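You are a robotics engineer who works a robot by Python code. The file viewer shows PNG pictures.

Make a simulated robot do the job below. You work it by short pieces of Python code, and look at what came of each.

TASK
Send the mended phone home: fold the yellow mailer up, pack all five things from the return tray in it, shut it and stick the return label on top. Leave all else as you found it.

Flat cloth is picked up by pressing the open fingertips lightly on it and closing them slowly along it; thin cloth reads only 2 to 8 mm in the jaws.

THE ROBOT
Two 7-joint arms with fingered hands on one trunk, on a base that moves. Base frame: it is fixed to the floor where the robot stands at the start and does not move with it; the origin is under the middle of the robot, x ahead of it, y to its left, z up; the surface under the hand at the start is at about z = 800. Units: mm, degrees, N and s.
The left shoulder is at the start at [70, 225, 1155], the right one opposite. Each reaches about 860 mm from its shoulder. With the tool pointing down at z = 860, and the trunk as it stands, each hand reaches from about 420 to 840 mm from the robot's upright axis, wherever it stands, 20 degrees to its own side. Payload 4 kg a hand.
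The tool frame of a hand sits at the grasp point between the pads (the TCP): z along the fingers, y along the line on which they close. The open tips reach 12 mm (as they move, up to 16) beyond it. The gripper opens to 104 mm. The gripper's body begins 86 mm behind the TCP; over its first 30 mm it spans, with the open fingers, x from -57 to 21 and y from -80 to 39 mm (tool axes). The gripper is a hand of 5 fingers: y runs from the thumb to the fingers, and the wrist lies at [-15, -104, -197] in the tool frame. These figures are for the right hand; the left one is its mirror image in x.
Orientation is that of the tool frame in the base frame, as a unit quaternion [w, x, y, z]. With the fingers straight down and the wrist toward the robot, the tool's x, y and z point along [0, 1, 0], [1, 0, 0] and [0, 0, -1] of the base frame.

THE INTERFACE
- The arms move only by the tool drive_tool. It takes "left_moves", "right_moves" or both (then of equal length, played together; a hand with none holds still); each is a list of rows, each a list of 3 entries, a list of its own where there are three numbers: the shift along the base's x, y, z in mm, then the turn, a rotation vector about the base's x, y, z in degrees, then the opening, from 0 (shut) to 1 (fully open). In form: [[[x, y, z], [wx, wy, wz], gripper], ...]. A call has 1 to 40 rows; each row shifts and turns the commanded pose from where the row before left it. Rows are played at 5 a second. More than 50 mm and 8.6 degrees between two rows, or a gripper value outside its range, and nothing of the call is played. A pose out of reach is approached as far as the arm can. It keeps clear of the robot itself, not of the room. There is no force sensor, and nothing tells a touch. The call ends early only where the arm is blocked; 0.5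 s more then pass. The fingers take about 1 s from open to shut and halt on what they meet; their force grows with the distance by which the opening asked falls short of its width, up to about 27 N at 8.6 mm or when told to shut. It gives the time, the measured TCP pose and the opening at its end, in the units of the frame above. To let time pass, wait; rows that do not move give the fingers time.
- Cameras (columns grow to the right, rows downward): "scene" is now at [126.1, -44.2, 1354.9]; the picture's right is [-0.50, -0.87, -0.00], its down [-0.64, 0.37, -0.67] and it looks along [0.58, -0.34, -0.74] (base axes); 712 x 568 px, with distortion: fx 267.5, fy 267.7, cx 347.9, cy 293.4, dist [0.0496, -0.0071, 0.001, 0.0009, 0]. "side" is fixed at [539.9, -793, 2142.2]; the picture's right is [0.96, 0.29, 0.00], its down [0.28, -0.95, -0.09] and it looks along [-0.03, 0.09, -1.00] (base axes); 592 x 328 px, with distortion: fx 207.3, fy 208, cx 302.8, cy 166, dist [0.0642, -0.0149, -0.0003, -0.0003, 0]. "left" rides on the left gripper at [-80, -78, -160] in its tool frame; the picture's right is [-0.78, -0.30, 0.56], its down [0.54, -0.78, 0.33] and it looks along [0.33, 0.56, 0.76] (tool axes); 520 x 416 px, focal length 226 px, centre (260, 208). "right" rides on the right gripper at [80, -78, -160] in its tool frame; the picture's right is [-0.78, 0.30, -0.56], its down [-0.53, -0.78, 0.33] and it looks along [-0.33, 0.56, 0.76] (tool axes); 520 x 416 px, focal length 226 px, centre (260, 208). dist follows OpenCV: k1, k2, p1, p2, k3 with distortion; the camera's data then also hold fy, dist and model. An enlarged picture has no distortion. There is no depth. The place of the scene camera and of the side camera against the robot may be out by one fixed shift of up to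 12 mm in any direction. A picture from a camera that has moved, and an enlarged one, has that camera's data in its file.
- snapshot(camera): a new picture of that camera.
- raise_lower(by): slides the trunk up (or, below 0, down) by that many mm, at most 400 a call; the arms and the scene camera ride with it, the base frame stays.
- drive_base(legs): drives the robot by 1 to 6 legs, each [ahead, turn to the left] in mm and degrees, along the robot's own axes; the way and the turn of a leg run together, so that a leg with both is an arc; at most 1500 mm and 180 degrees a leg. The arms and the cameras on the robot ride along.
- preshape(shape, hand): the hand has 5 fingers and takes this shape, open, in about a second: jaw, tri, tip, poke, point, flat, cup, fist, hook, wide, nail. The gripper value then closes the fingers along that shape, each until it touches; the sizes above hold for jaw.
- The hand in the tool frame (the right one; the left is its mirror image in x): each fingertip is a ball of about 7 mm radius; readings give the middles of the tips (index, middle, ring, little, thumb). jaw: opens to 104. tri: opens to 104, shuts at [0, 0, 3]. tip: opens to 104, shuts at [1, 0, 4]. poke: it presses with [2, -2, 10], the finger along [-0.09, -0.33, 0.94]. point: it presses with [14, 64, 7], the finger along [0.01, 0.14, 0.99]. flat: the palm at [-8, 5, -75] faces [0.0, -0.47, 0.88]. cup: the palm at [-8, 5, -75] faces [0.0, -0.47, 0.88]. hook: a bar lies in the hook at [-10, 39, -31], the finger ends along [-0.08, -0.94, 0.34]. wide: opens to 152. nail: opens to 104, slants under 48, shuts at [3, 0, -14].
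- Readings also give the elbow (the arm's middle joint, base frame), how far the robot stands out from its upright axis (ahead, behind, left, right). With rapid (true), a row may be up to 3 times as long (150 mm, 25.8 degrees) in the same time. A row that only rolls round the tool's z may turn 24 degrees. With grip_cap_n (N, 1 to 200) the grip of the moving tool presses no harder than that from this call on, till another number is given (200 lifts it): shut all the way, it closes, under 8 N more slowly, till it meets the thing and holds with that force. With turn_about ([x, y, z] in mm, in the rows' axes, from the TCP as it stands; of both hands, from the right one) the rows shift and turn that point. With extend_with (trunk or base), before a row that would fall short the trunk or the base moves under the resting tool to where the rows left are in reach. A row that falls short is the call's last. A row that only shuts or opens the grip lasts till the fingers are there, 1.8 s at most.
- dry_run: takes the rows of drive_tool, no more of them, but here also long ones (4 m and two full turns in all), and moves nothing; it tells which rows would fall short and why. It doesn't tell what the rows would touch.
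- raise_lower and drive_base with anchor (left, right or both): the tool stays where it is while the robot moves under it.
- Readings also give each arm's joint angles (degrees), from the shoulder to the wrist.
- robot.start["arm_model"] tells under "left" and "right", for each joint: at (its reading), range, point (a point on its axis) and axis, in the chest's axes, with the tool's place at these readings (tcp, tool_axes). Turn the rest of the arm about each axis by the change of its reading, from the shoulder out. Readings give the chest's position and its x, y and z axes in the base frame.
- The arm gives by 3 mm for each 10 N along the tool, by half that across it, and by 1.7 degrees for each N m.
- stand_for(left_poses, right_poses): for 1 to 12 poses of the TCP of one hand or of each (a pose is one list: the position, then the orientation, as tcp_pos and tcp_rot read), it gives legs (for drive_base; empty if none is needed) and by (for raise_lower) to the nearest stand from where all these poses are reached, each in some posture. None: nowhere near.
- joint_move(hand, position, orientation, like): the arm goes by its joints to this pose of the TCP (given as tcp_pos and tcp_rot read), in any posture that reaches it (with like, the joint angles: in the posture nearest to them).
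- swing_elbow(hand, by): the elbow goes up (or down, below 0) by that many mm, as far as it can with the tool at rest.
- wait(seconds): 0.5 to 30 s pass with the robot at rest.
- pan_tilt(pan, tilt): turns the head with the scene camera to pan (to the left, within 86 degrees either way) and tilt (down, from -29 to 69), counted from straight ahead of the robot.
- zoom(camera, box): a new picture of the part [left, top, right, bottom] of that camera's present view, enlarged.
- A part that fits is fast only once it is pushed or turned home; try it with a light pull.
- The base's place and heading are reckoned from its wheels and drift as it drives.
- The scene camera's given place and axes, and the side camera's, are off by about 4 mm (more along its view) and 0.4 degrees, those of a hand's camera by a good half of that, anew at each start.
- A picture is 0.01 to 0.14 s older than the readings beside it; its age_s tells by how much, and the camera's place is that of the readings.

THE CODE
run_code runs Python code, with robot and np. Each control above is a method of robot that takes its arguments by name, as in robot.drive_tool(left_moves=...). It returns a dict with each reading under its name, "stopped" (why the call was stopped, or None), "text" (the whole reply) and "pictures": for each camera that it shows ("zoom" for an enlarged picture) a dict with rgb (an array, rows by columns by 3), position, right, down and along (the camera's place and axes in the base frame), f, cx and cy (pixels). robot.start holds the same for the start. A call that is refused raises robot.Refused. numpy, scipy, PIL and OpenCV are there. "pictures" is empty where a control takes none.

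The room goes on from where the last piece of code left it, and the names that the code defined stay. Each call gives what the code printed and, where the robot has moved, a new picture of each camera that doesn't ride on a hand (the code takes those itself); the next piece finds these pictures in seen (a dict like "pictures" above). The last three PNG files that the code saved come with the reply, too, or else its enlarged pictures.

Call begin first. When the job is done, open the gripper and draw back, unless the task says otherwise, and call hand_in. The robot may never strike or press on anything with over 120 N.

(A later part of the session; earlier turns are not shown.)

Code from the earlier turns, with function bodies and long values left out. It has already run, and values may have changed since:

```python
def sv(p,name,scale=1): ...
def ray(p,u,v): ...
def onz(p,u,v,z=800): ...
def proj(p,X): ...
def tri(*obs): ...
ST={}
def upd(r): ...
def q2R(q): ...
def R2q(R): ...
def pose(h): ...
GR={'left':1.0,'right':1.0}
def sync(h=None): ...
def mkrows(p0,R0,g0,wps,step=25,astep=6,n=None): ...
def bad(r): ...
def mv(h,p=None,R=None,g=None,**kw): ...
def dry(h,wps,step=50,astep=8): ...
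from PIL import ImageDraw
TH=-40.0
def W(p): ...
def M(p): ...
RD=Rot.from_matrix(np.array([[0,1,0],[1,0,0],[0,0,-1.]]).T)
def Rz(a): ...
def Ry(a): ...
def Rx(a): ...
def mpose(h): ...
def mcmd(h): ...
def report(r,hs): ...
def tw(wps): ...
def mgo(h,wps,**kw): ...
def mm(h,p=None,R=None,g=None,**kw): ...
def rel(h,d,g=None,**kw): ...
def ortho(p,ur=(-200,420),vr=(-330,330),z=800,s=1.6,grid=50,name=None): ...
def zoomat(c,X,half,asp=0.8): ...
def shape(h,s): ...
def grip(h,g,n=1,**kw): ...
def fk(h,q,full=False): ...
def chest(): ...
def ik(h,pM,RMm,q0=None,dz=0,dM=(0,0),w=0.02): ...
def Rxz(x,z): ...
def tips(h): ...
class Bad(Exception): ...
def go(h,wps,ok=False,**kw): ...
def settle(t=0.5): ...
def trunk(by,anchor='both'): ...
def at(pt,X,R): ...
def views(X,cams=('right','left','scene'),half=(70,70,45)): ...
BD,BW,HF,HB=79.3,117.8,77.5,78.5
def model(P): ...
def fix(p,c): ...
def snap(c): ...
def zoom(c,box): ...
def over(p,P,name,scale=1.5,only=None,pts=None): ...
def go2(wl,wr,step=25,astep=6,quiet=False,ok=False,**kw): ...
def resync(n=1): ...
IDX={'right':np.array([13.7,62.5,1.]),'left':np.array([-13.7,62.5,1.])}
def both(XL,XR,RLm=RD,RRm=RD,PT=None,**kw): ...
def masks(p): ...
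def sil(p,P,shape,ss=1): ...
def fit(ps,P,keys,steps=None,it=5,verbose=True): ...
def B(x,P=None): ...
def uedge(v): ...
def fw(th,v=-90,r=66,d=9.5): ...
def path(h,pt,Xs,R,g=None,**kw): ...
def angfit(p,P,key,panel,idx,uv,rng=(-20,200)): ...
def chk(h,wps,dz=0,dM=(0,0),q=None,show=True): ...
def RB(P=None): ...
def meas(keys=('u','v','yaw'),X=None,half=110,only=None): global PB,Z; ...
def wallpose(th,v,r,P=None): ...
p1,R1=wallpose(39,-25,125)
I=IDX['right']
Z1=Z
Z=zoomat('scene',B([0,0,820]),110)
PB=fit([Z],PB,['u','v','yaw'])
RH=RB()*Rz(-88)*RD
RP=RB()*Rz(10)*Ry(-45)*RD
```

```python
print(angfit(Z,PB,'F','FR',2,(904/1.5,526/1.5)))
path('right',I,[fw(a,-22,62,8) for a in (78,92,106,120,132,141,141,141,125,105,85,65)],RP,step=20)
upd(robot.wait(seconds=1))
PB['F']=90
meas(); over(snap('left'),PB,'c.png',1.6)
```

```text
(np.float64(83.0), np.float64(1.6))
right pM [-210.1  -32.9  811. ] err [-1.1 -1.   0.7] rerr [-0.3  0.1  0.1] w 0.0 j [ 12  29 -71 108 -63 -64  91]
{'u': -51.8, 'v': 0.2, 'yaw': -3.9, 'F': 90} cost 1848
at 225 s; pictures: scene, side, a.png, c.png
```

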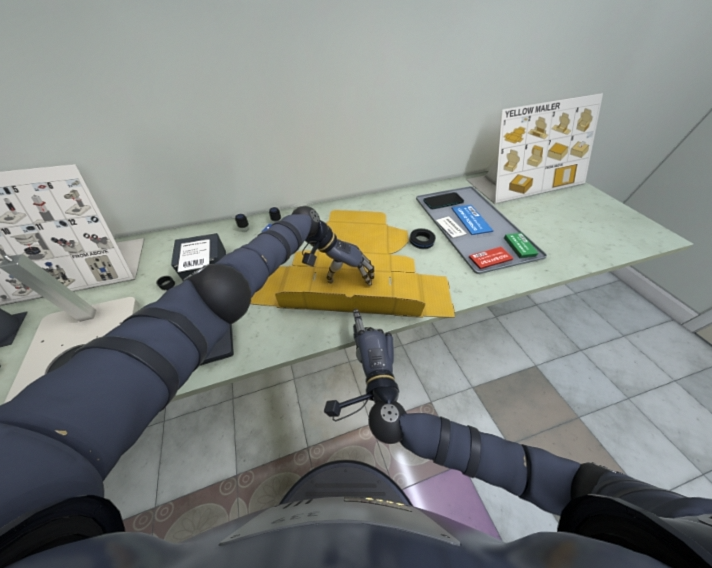

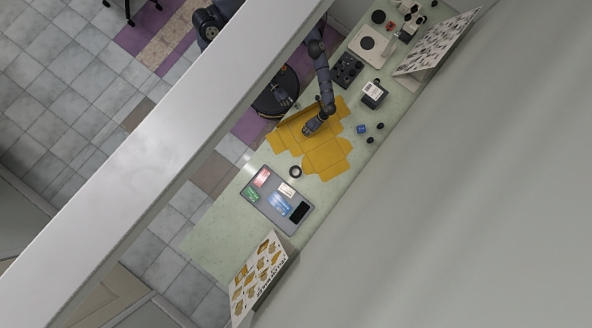

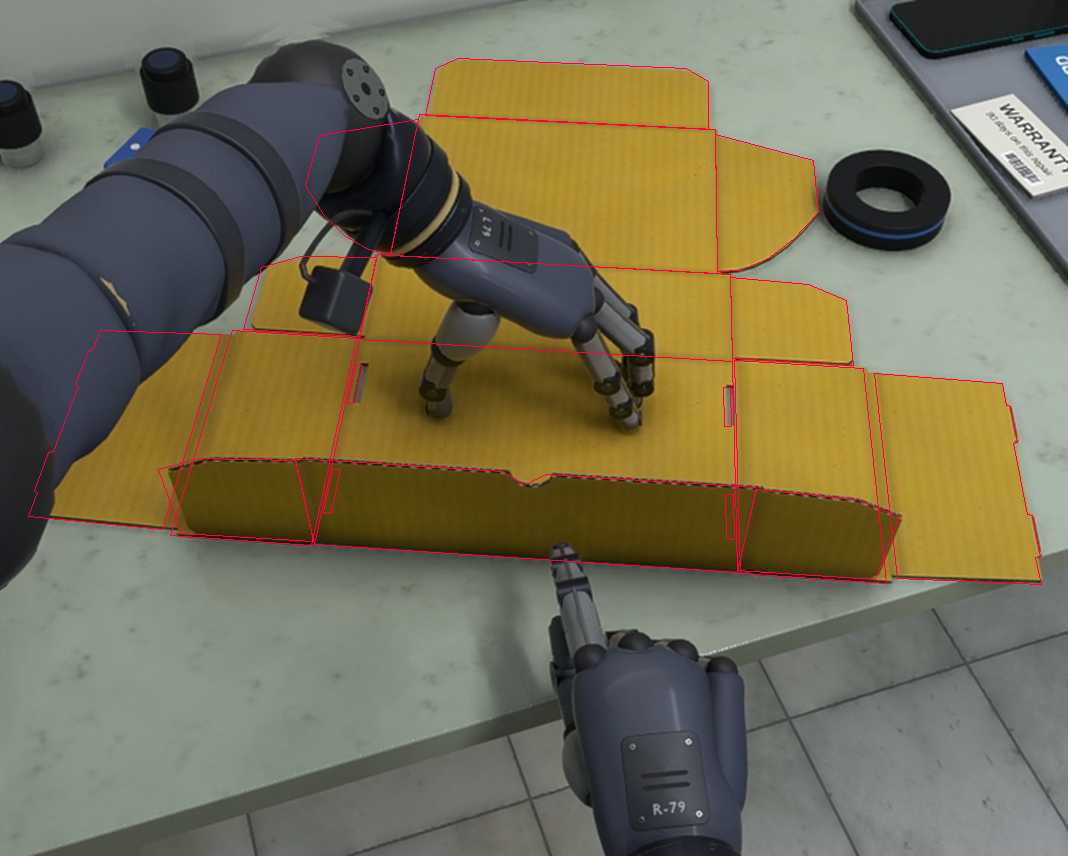

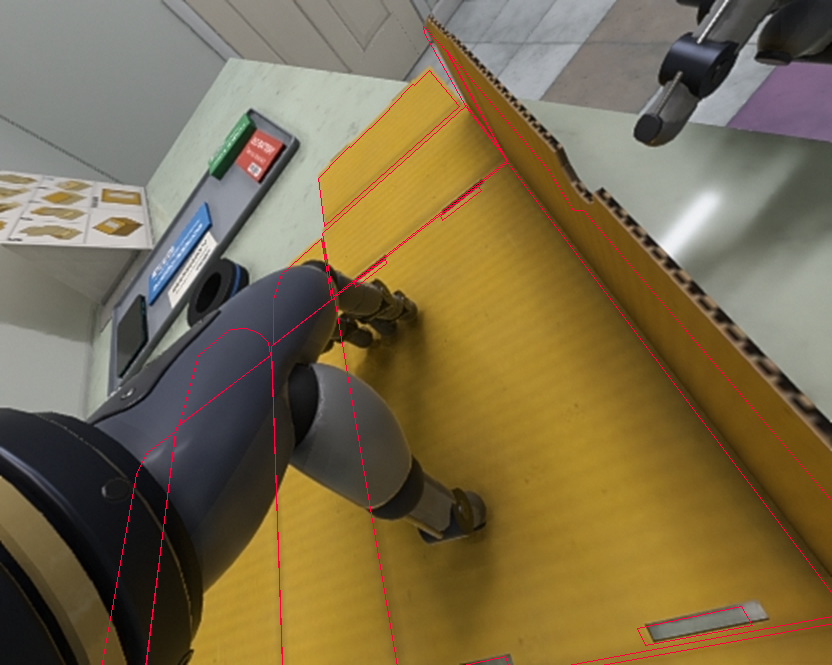

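```python
PB['F']=89
def earpt(ph,su,sv_,r=62,z=850,d=8.5):
    c,s=np.cos(np.radians(ph)),np.sin(np.radians(ph))
    return B([su*(BD-r*s+d*c),sv_*(BW+r*c+d*s),z])
def RPf(yaw,tilt=-30): return RB()*Rz(yaw)*Ry(tilt)*RD
def ipath(h,XR,g=None,**kw): return mgo(h,[(at(IDX[h],X,R),R,g) for X,R in XR],**kw)
seq=[(earpt(a,-1,-1),RPf(10+0.55*max(a,0))) for a in (-20,0,15,30,45,60,75,90,102,112)]
chk('right',[(at(I,X,R),R) for X,R in seq[::3]])
ipath('right',[(B([-125,-30,855]),RPf(10))]+seq,step=20,astep=8)
upd(robot.wait(seconds=6))
PB['FR']=112
meas();Z1=Z
ipath('right',[(earpt(a,-1,-1),RPf(10+0.55*max(a,0))) for a in (100,85,70,55,40)],step=20,astep=8)
upd(robot.wait(seconds=1))
Z=zoomat('scene',B([0,0,820]),110); over(Z,dict(PB,FR=80),'b.png'); over(snap('left'),dict(PB,FR=80),'c.png',1.6)
```

```text
right [-225. -184.  820.] [ 14  58 -66 125 -37 -58  92] 0.0 elbow [-541. -487. 1028.] wrist [-411. -219.  938.]
right [-165. -205.  820.] [ 24  64 -65 113 -32 -27  93] 0.0 elbow [-520. -504. 1066.] wrist [-333. -291.  938.]
right [-110. -189.  820.] [ 38  58 -68  92 -34  12  91] 0.0 elbow [-471. -485. 1064.] wrist [-227. -338.  938.]
right [ -85. -156.  820.] [ 47  47 -70  72 -36  40  86] 0.0 elbow [-412. -442. 1053.] wrist [-143. -337.  938.]
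right pM [ -85.3 -157.5  818.2] err [ 0.1 -1.1 -1.4] rerr [-0.1 -0.1  0.3] w 0.0 j [ 50  47 -75  71 -31  39  82]
{'u': -51.8, 'v': 0.0, 'yaw': -3.9, 'F': 89, 'FR': 112} cost 1539
right pM [-151.9 -205.8  819.1] err [-0.8 -0.8 -0.5] rerr [ 0.  -0.2  0.2] w 0.2 j [ 22  62 -60 109 -27 -16  86]
at 244 s; pictures: scene, side, a.png, b.png, c.png
```

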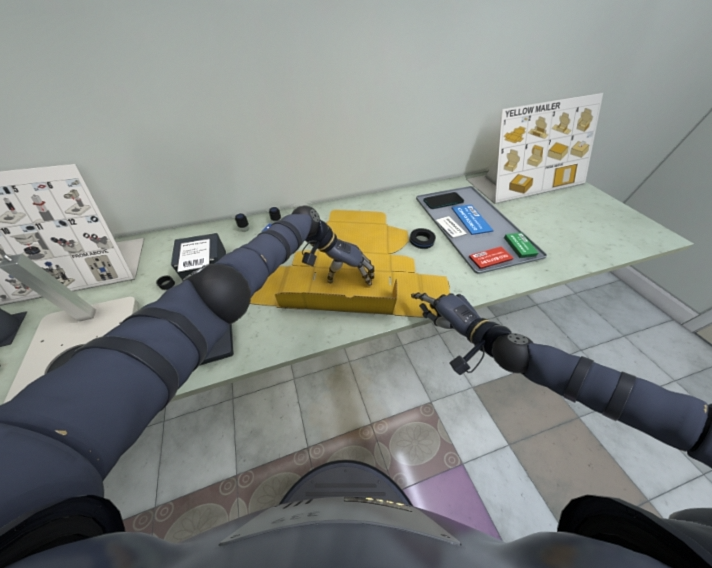

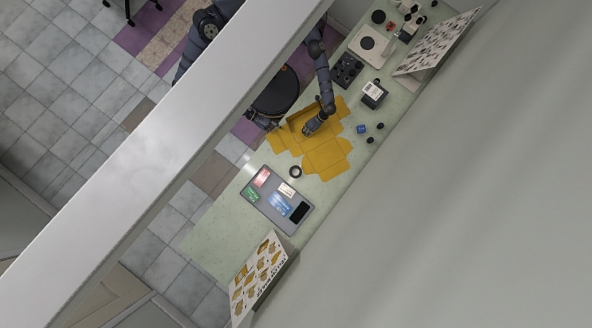

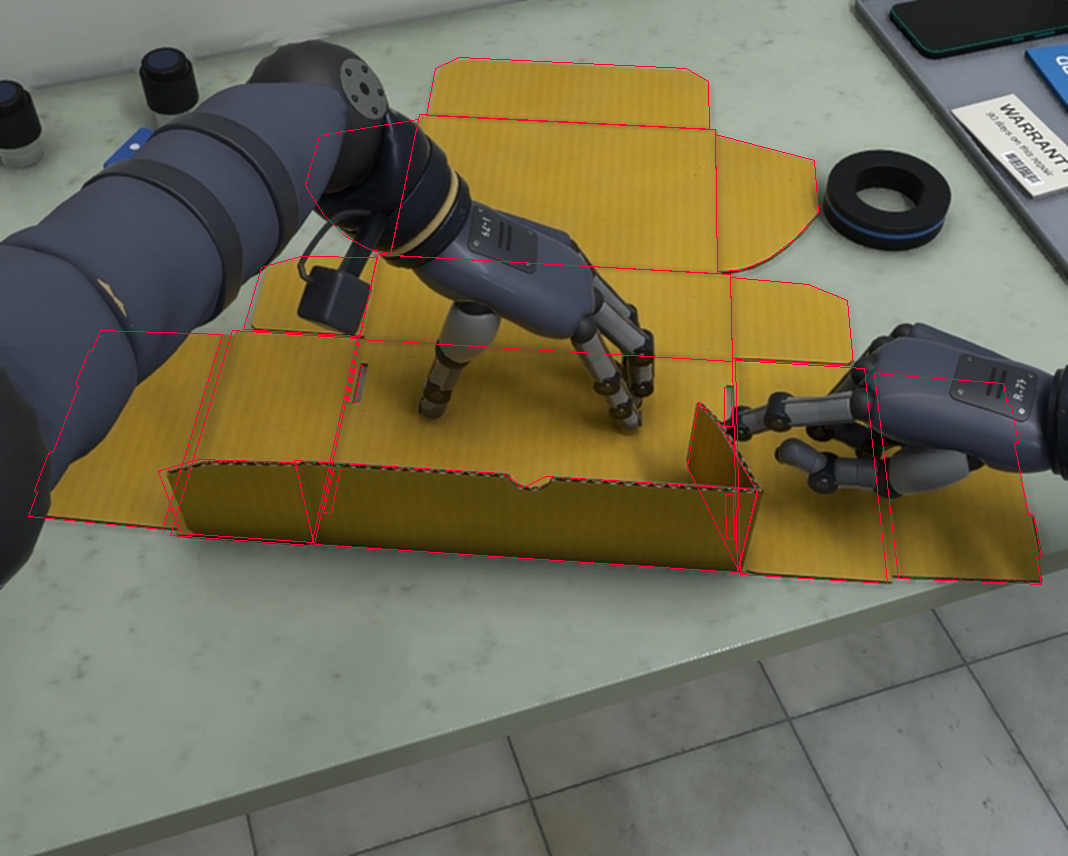

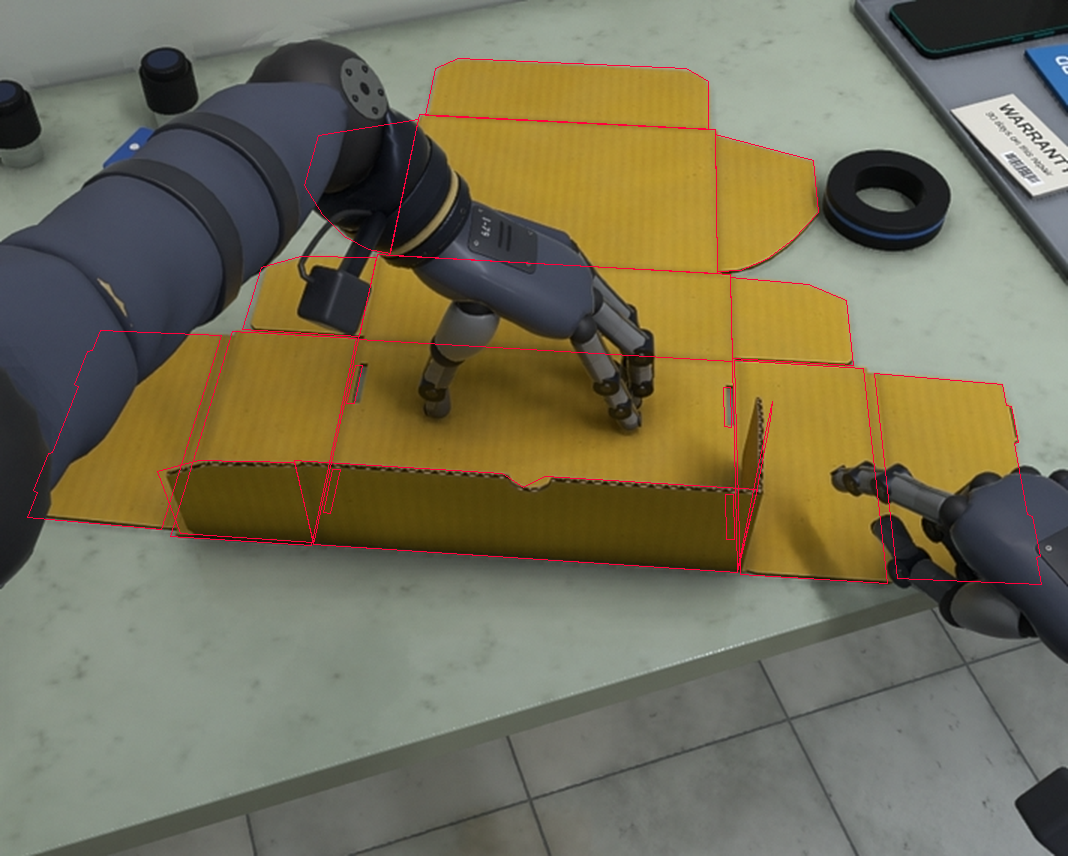

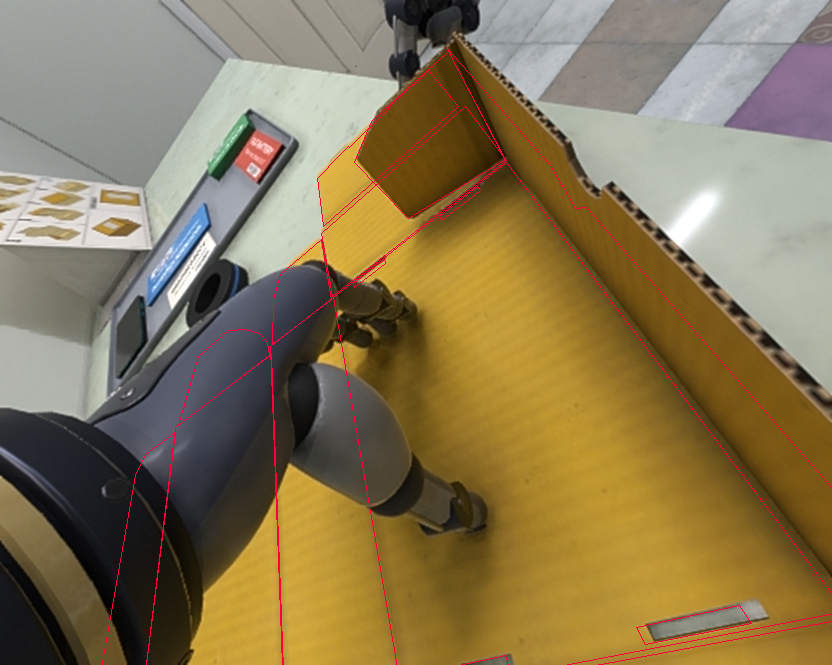

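```python
print(angfit(Z,PB,'FR','FR',2,(759/1.5,398/1.5)))
ipath('right',[(earpt(a,-1,-1),RPf(10+0.55*max(a,0))) for a in (60,75,90,102,112)],step=20,astep=8)
upd(robot.wait(seconds=20))
ipath('right',[(earpt(a,-1,-1),RPf(10+0.55*max(a,0))) for a in (100,85,70,55)],step=20,astep=8)
Z1=zoomat('scene',B([-40,-100,850]),40); over(Z1,dict(PB,FR=85),'a.png')
upd(robot.wait(seconds=10))
Z=zoomat('scene',B([-40,-100,850]),40); over(Z,dict(PB,FR=85),'b.png')
```

```text
(np.float64(86.0), np.float64(0.8))
right pM [ -85.7 -155.8  819. ] err [-0.3  0.9 -0.6] rerr [-0.2  0.   0.3] w 0.2 j [ 52  47 -78  72 -28  38  81]
right pM [-131.1 -201.7  819.5] err [ 0.8 -0.6 -0.1] rerr [ 0.  -0.2  0.2] w 96.1 j [ 30  62 -64 102 -22  -4  81]
at 281 s; pictures: scene, side, a.png, b.png
```

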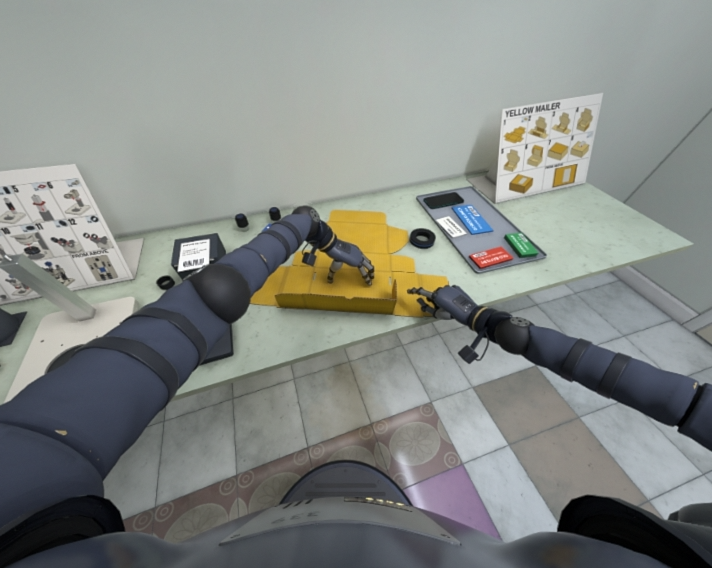

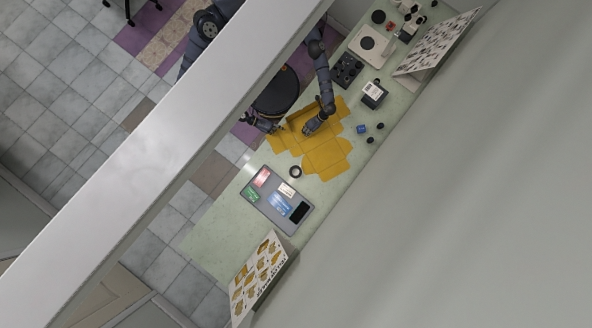

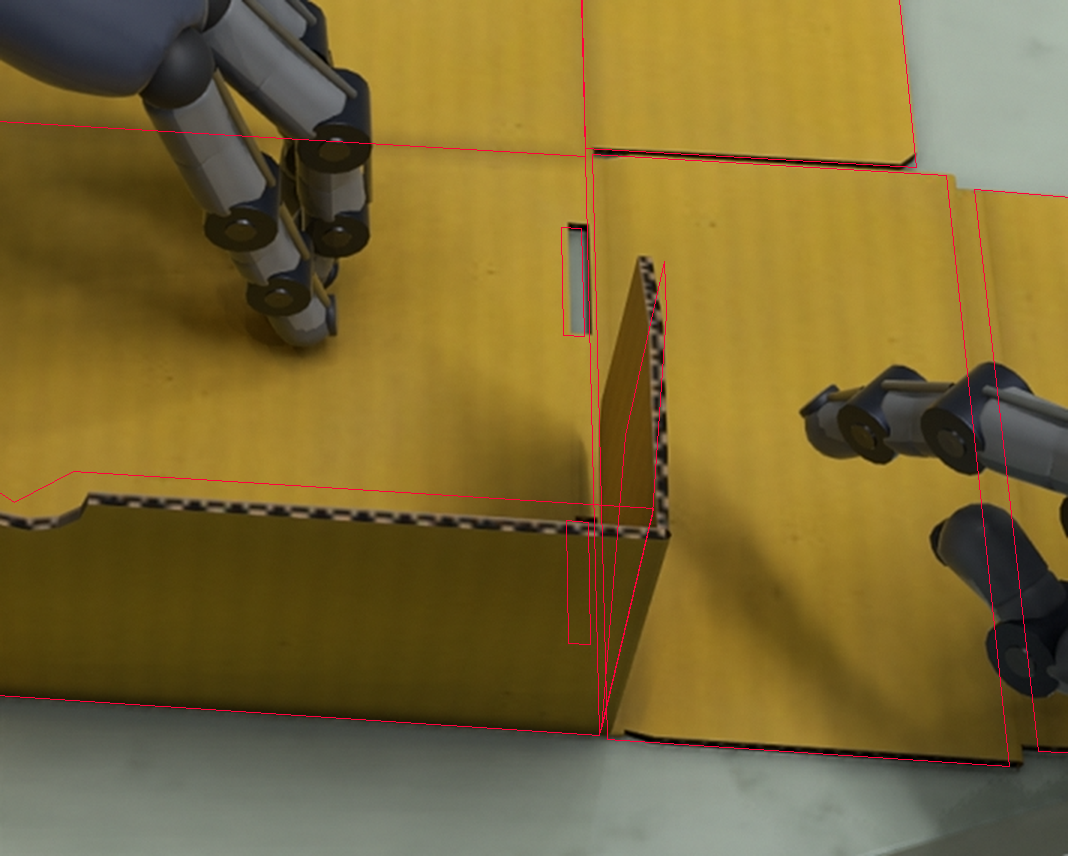

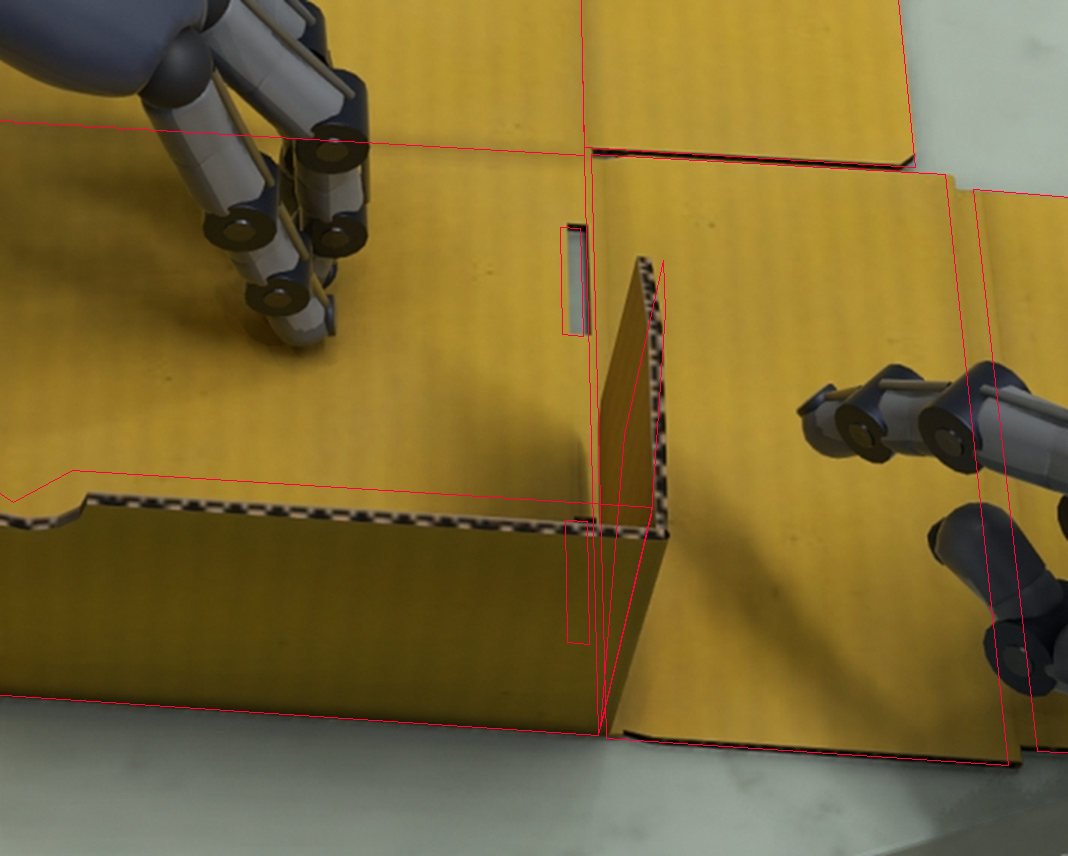

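```python
PB['FR']=90
MCP=np.array([[8,30,-83],[-11,33,-81],[-29,29,-84],[-46,22,-90.]]);LEN=[(48.7,26.4,15.2),(52,30,16),(49,28,15.5),(39,22,14)]
def tipsfor(s,g):
    if s=='jaw':
        o=np.array([[6,59,3],[-11,59,4],[-28,60,0],[-43,57,-19],[0,-60,2.]]);c=np.array([[6,7,4],[-11,7,4],[-27,8,0],[-42,10,-12],[0,-8,3.]]); return c+(o-c)*g
    cur=[[-9,-4,-47],[-25,-7.5,-55],[-36,-8,-62]]
    if s=='tip': return np.array([[1,7+52*g,3.5]]+cur+[[0,-8-52*g,2.5]])
    if s=='nail':
        z=-14 if g<=0.46 else -14+17*(g-0.46)/0.54
        return np.array([[1,7+52*g,z]]+cur+[[1,-8-52*g,z]])
    if s=='point': return np.array([[13.7,62.5,1],[-10,-6.5,-56],[-25,-9,-57],[-38,-10.8,-61],[19,33,-27.]])
    if s=='poke': return np.array([[2.5,1.1,3.0],[-10.3,-2.5,-42.7],[-25.0,-6.7,-48.4],[-39.0,-9.1,-54.8],[11.7,0.9,-38.2]])
    if s=='flat': return np.array([[11.5,94.5,-23.5],[-11.1,99.0,-11.6],[-31.5,89.6,-15.5],[-56.9,67.2,-29.2],[41.7,55.4,-48.5]])
def chain(b,t,L,sgn,cpl):
    d=t-b;D=np.linalg.norm(d);e1=d/D;e2=np.cross(e1,[1,0,0])*sgn;e2/=np.linalg.norm(e2)
    best=None
    for a in np.radians(np.arange(0,125,2)):
        an=np.array([0,-a*cpl[0],-a*(cpl[0]+cpl[1])]);pts=np.cumsum(np.array(L)[:,None]*np.stack([np.cos(an),np.sin(an)],1),0)
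        e=abs(np.linalg.norm(pts[-1])-D)
        if best is None or e<best[0]: best=(e,pts)
    pts=best[1];th=-np.arctan2(pts[-1,1],pts[-1,0]);Rm=np.array([[np.cos(th),-np.sin(th)],[np.sin(th),np.cos(th)]]);pts=pts@Rm.T*D/np.linalg.norm(pts[-1])
    return [b]+[b+e1*x+e2*y for x,y in pts]
_hc={}
def handcaps(h,s,g):
    key=(h,s,round(g,2))
    if key in _hc: return _hc[key]
    t=tipsfor(s,g);C=[]
    for i,n in enumerate(['index','middle','ring','little']):
        c=chain(MCP[i],t[i],LEN[i],1,(1,0.7))
        C+=[(n+'P',c[0],c[1],8.5),(n+'M',c[1],c[2],8),(n,c[2],c[3],7)]
        C.append(('palm',MCP[i]+[0,-8,-10],np.array([-15+(MCP[i][0]+19)*0.6,-50,-128.]),15))
    c=chain(np.array([6,-31.7,-99.5]),t[4],(48.5,36.4,21),-1,(0.25,1) if s=='nail' else (0.7,1))
    C+=[('thenar',c[0],c[0]*.3+c[1]*.7,15),('thumbP',c[1],c[2],9.5),('thumb',c[2],c[3],8)]
    C+=[('wrist',np.array([-15,-68,-149.]),np.array([-15,-104,-197.]),38),('cam',np.array([84,-85,-170.]),np.array([84,-85,-170.]),26),('bracket',np.array([84,-85,-170.]),np.array([10,-80,-165.]),10)]
    P=[];Rr=[];N=[]
    for n,a,b,r in C:
        k=max(2,int(np.linalg.norm(b-a)/5)+1)
        for x in np.linspace(a,b,k): P.append(x);Rr.append(r);N.append(n)
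    P=np.array(P)
    if h=='left': P[:,0]*=-1
    _hc[key]=(P,np.array(Rr,float),np.array(N)); return _hc[key]
def handpts(h,p,R,s,g,elbow=None):
    P,Rr,N=handcaps(h,s,g); X=np.array(p)+R.apply(P)
    if elbow is not None:
        w=np.array(p)+R.apply([-15 if h=='right' else 15,-104,-197]); F=np.linspace(w,elbow,25)
        X=np.r_[X,F];Rr=np.r_[Rr,np.linspace(38,48,25)];N=np.r_[N,['forearm']*25]
    return X,Rr,N
from matplotlib.path import Path as MPath
```

```text
Traceback (most recent call last):
  File "code41", line 49, in <module>
    from matplotlib.path import Path as MPath
ModuleNotFoundError: No module named 'matplotlib'
at 281 s; pictures: none, as the robot has not moved
```

```python
def polydist(X,pl):
    o=pl[0];n=np.zeros(3)
    for i in range(1,len(pl)-1): n+=np.cross(pl[i]-o,pl[i+1]-o)
    n/=np.linalg.norm(n);a=(pl[1]-o)/np.linalg.norm(pl[1]-o);b=np.cross(n,a)
    q=np.stack([(pl-o)@a,(pl-o)@b],1);x=np.stack([(X-o)@a,(X-o)@b],1);h=(X-o)@n
    d=np.full(len(X),1e9);ins=np.zeros(len(X),bool)
    for i in range(len(q)):
        A,Bq=q[i],q[(i+1)%len(q)];e=Bq-A;t=np.clip(((x-A)@e)/(e@e),0,1);d=np.minimum(d,np.linalg.norm(x-A-t[:,None]*e,axis=1))
        c=((A[1]>x[:,1])!=(Bq[1]>x[:,1]))&(x[:,0]<A[0]+(x[:,1]-A[1])*e[0]/(e[1] if abs(e[1])>1e-9 else 1e-9)); ins^=c
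    d[ins]=0
    return np.hypot(d,h)
def clear(hp,P,thr=8,skip=()):
    X,Rr,N=hp;out=[]
    for k,pl in model(P).items():
        if k.startswith('slot') or k in skip: continue
        d=polydist(X,pl)-Rr-1
        for n in set(N[d<thr]): out.append((round(float(d[N==n].min())),k,str(n)))
    d=X[:,2]-Rr-800; m=(d<thr)&(X[:,0]+Rr>uedge(X[:,1]))
    for n in set(N[m]): out.append((round(float(d[m&(N==n)].min())),'table',str(n)))
    return sorted(out)
def hh(a,b):
    D=np.linalg.norm(a[0][:,None]-b[0][None],axis=2)-a[1][:,None]-b[1][None];i,j=np.unravel_index(D.argmin(),D.shape); return round(float(D.min())),str(a[2][i]),str(b[2][j])
def cur(h): return handpts(h,*mpose(h),ST[h+'_shape'],GR[h],M(ST[h+'_elbow']))
def drawhand(im,p,hp,scale):
    d=ImageDraw.Draw(im);X,Rr,N=hp;Xw=W(X);dep=(Xw-p['position'])@p['along'];uv=proj(p,Xw)*scale
    for (x,y),r,z in list(zip(uv,Rr,dep))[::2]:
        if z>30: rr=r*p['f']/z*scale; d.ellipse([x-rr,y-rr,x+rr,y+rr],outline=(0,255,255))
Z=zoomat('scene',B([0,-50,880]),140); im=over(Z,None,None,2)
drawhand(im,Z,cur('left'),2);drawhand(im,Z,cur('right'),2);im.save('a.png')
print(clear(cur('left'),PB),clear(cur('right'),PB),hh(cur('left'),cur('right')))
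```

```text
[(-1, 'base', 'thumb'), (0, 'base', 'middle'), (1, 'base', 'index'), (2, 'table', 'thumb'), (3, 'table', 'middle'), (4, 'base', 'ring'), (4, 'table', 'index'), (7, 'table', 'ring')] [] (106, 'middleP', 'index')
at 283 s; pictures: a.png
```

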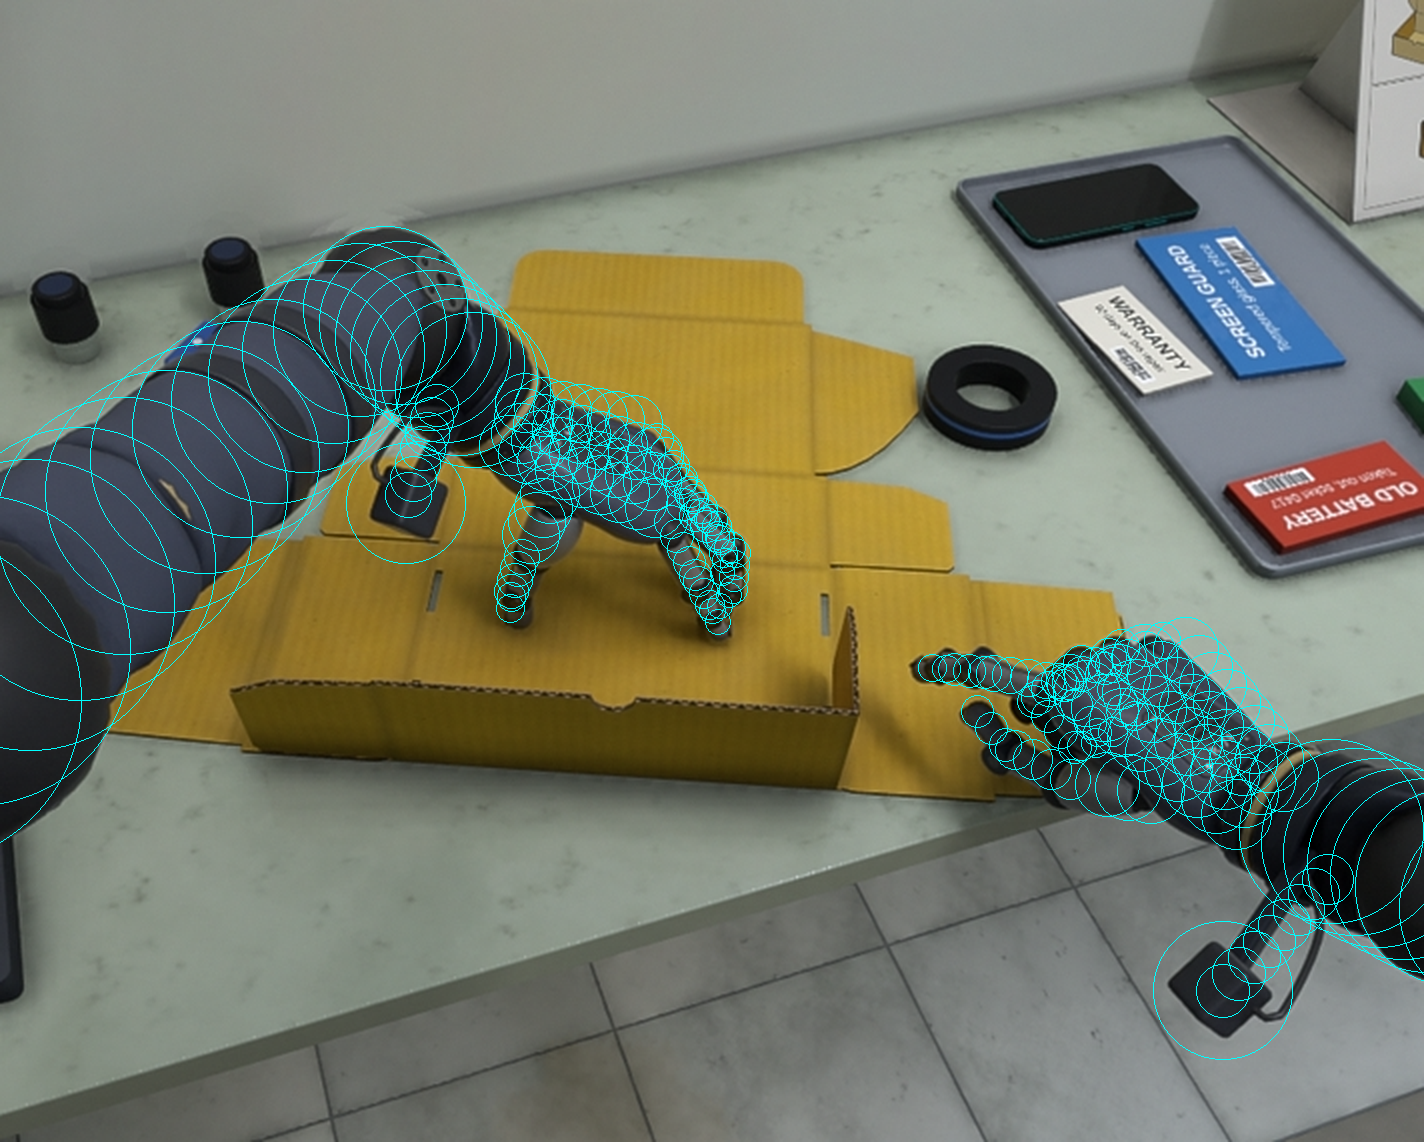

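```python
go2([(mcmd('left')[0]+[0,0,30],None,None),(mcmd('left')[0]+[0,30,160],None,None),([-60,230,990],Rz(-30)*RD,None)],[(mcmd('right')[0]+[0,-20,30],None,None),(mcmd('right')[0]+[0,-20,130],None,None),([-170,-230,990],Rz(20)*RD,None)],step=30,astep=8)
def drive(legs):
    r=upd(robot.drive_base(legs=legs)); settle(1.0); print(r['stopped'],ST['robot x, y, heading'],'chest M',M(chest()[0]),'hdg',ST['robot x, y, heading'][2]-TH,ST['stands out'])
drive([[100,0]])
upd(robot.pan_tilt(pan=0,tilt=55))
shape('right','jaw');shape('left','point')
meas(('u','v','yaw','F','FR'),half=130)
def pinchF(v=-25,r=58,tilt=-25,P=None):
    P=P or PB; return wallpose(P['F'],v,r,P)[0],RB(P)*Ry(tilt)*RD
chk('right',[pinchF()])
print(clear(handpts('right',*pinchF(),'jaw',0.0),PB),clear(handpts('right',*pinchF(),'jaw',0.3),PB))
```

```text
left pM [-59.4 231.1 988.1] err [ 0.6  1.1 -1.9] rerr [0.  0.  0.1] w 102.0 j [ 66  49 -60  95  69 -65  10]
right pM [-170.4 -228.8  989.5] err [-0.4  1.2 -0.5] rerr [ 0.2 -0.2  0.6] w 96.1 j [ 113   67 -123  123   64  -47   48]
None [68.7, -50.8, -39.2] chest M [-569.04    7.48 1214.  ] hdg 0.7999999999999972 [694.0, 270.0, 542.0, 597.0]
{'u': -51.5, 'v': -1.2, 'yaw': -3.9, 'F': 118.5, 'FR': 94.0} cost 2116
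right [-105.  -23.  852.] [  70   19 -117  118    0 -101  118] 0.0 elbow [-202. -305. 1095.] wrist [-283.  -25.  987.]
[(-9, 'F', 'indexM'), (-8, 'F', 'index'), (-7, 'F', 'thumb'), (-5, 'F', 'little'), (-4, 'F', 'ringM'), (-3, 'F', 'ring'), (0, 'F', 'middle'), (0, 'F', 'middleM'), (6, 'F', 'littleM')] [(0, 'F', 'little'), (2, 'F', 'thumb'), (6, 'F', 'index'), (6, 'F', 'indexM'), (6, 'F', 'ring')]
at 295 s; pictures: scene, side, a.png
```

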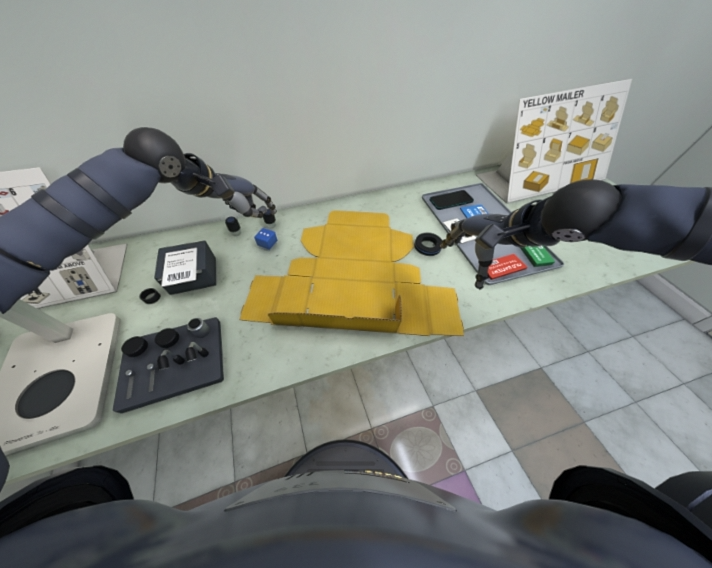

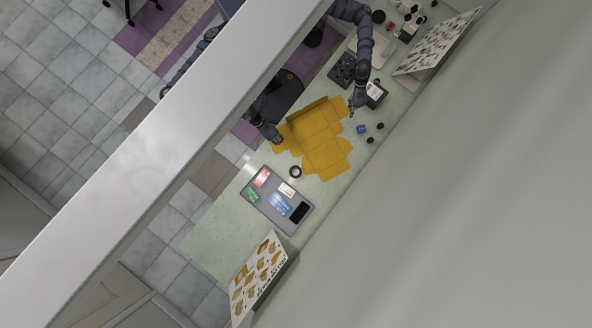

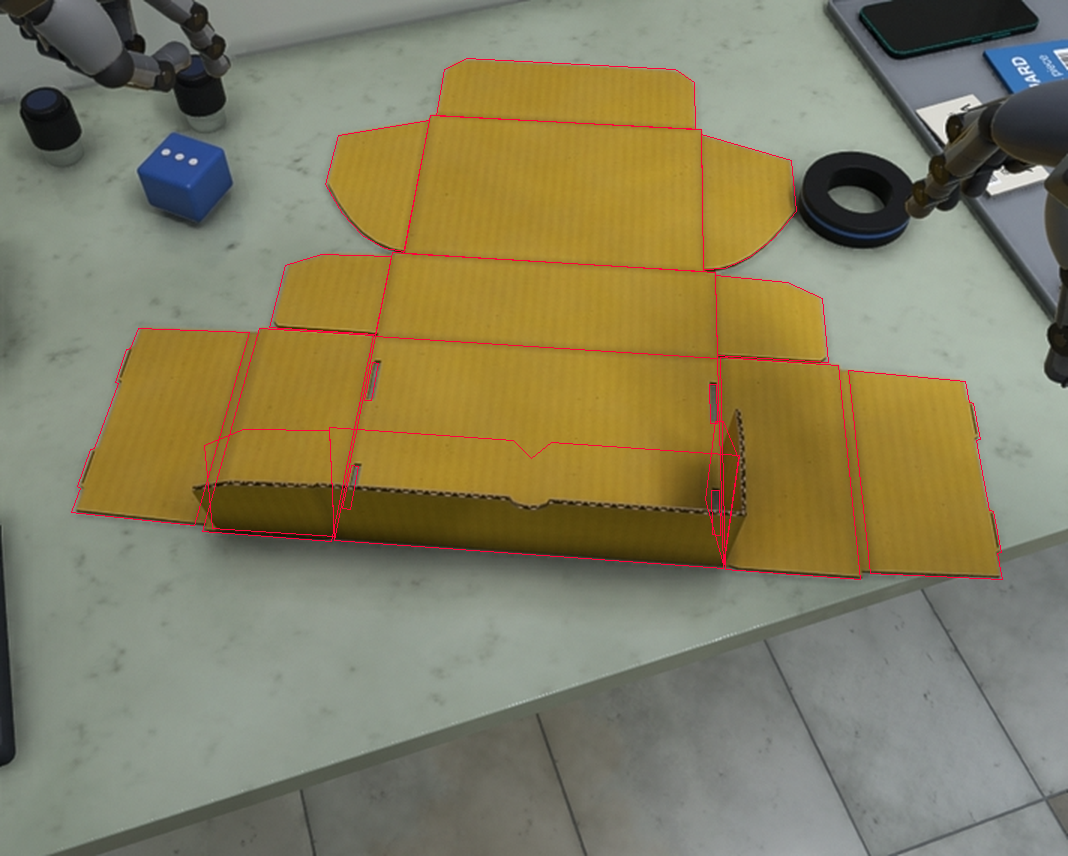

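```python
PB['FR']=90
print(angfit(Z,PB,'F','F',5,(745/1.5,513/1.5)),angfit(Z,PB,'F','F',3,(532/1.5,507/1.5)))
PB['F']=86
p1,R1=pinchF()
mgo('right',[(p1+[0,0,70],R1,0.3),(p1,R1,0.3)],step=25,astep=8)
grip('right',0.0,2,grip_cap_n=12)
print(ST['right_fingertips'])
P2=dict(PB,u=-62,v=0,yaw=0)
mm('right',*pinchF(P=P2),step=5,astep=2)
PB=P2; meas(half=130)
```

```text
(np.float64(85.5), np.float64(0.6)) (np.float64(85.5), np.float64(3.7))
right pM [-135.5  -20.6  858.7] err [ 0.9 -0.1 -0.2] rerr [-0.2  0.   0.1] w 31.6 j [  73   15 -122  122    4 -107  124]
[[6.0, 4.3, 4.0], [-10.8, 5.7, 3.1], [-27.8, 5.9, 0.8], [-43.1, 9.2, -12.5], [0.0, -7.7, 2.9]]
right pM [-145.8  -26.6  858.5] err [-0.4 -1.6 -0.4] rerr [-0.1  0.3  0. ] w 0.2 j [  75   17 -125  125    2 -105  124]
{'u': -54.5, 'v': -6.8, 'yaw': -4.0, 'F': 86, 'FR': 90} cost 1462
at 304 s; pictures: scene, side, a.png
```

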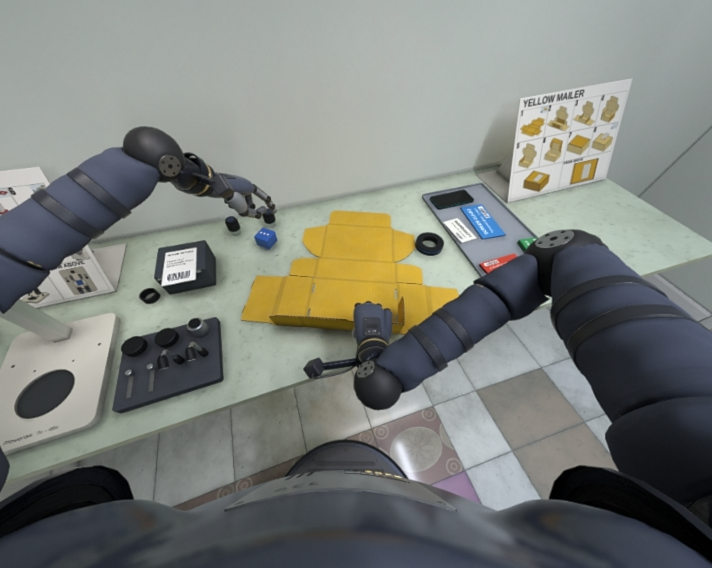

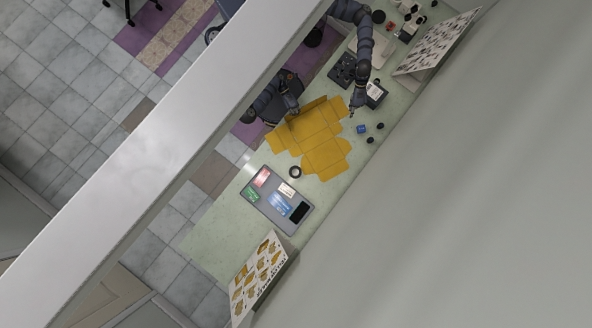

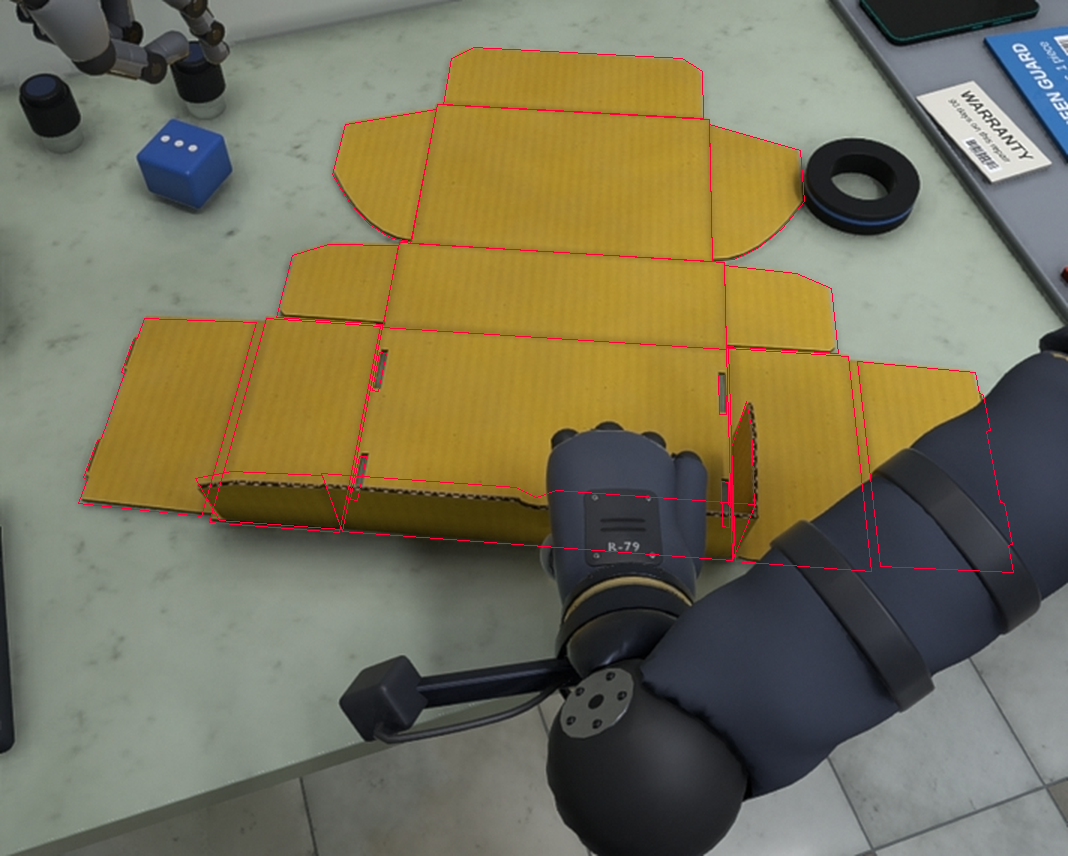

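```python
grip('right',0.0,2,grip_cap_n=25)
P2=dict(PB,u=-62,v=10,yaw=4)
mm('right',*pinchF(P=P2),step=5,astep=2)
PB=dict(PB,u=-60,v=5,yaw=0); meas(half=130)
```

```text
right pM [-142.2  -20.6  859.5] err [1.2 0.1 0.6] rerr [-0.3  0.  -0.3] w 0.2 j [  76   17 -127  126    0 -101  123]
{'u': -49.8, 'v': -3.8, 'yaw': -4.8, 'F': 86, 'FR': 90} cost 1495
at 305 s; pictures: scene, side, a.png
```

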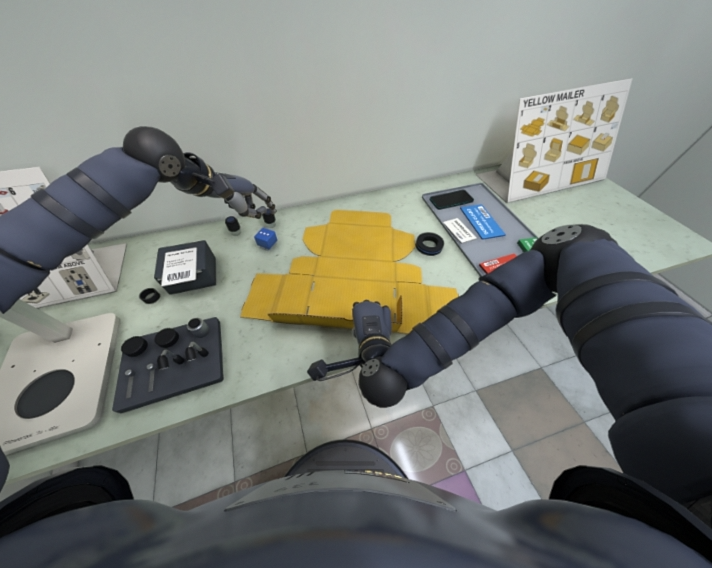

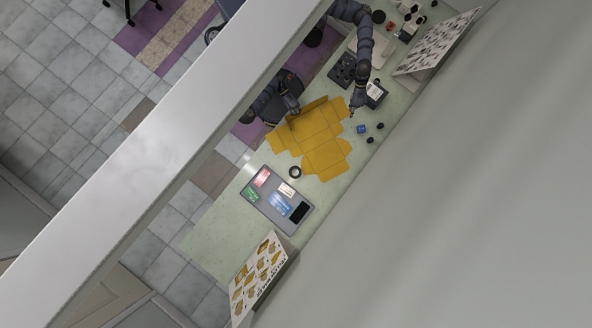

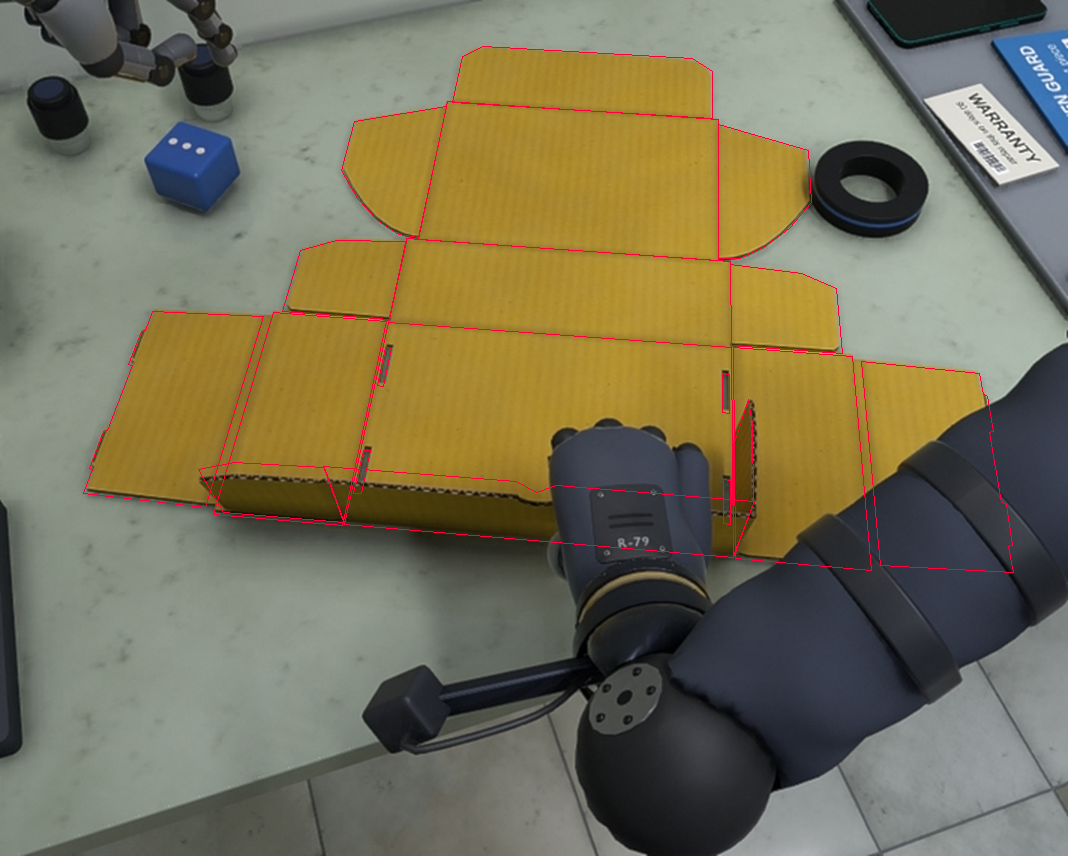

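```python
e=B([75,245,0]);print(e)
Rl=Rz(-10)*RD
ipath('left',[([e[0]+18,e[1],880],Rl),([e[0]+18,e[1],815],Rl)],step=30)
print(mpose('left')[0]-mcmd('left')[0],tips('left')[0])
off=tips('left')[0][2]-815
ipath('left',[([e[0]+18,e[1],804.5-off],Rl),([e[0]+5,e[1],804.5-off],Rl),([e[0]-20,e[1]+3,804.5-off],Rl)],step=6)
print(tips('left')[0])
ipath('left',[([e[0]-10,e[1]+3,806],Rl),([e[0]-10,e[1]+3,900],Rl)],step=25)
PB['yaw']=0;meas(half=130)
```

```text
[ 45.41 234.15   0.  ]
left pM [  6.3 257.5 816.8] err [ 2.  -1.   0.8] rerr [-0.3  0.  -0. ] w 95.8 j [ 46  50 -65  96  39 -52  40]
[ 2.03 -1.02  0.8 ] [ 65.31 232.42 817.1 ]
left pM [-33.2 263.6 804.8] err [0.5 2.1 1.4] rerr [-0.2 -0.4  0.3] w 95.8 j [ 41  55 -64 103  34 -51  46]
[ 26.55 240.57 805.91]
left pM [-23.4 263.6 901.8] err [0.3 2.1 0.8] rerr [-0.1  0.1 -0. ] w 95.8 j [ 50  58 -62 110  46 -62  42]
{'u': -49.8, 'v': -3.0, 'yaw': -3.8, 'F': 86, 'FR': 90} cost 1652
at 311 s; pictures: scene, side, a.png
```

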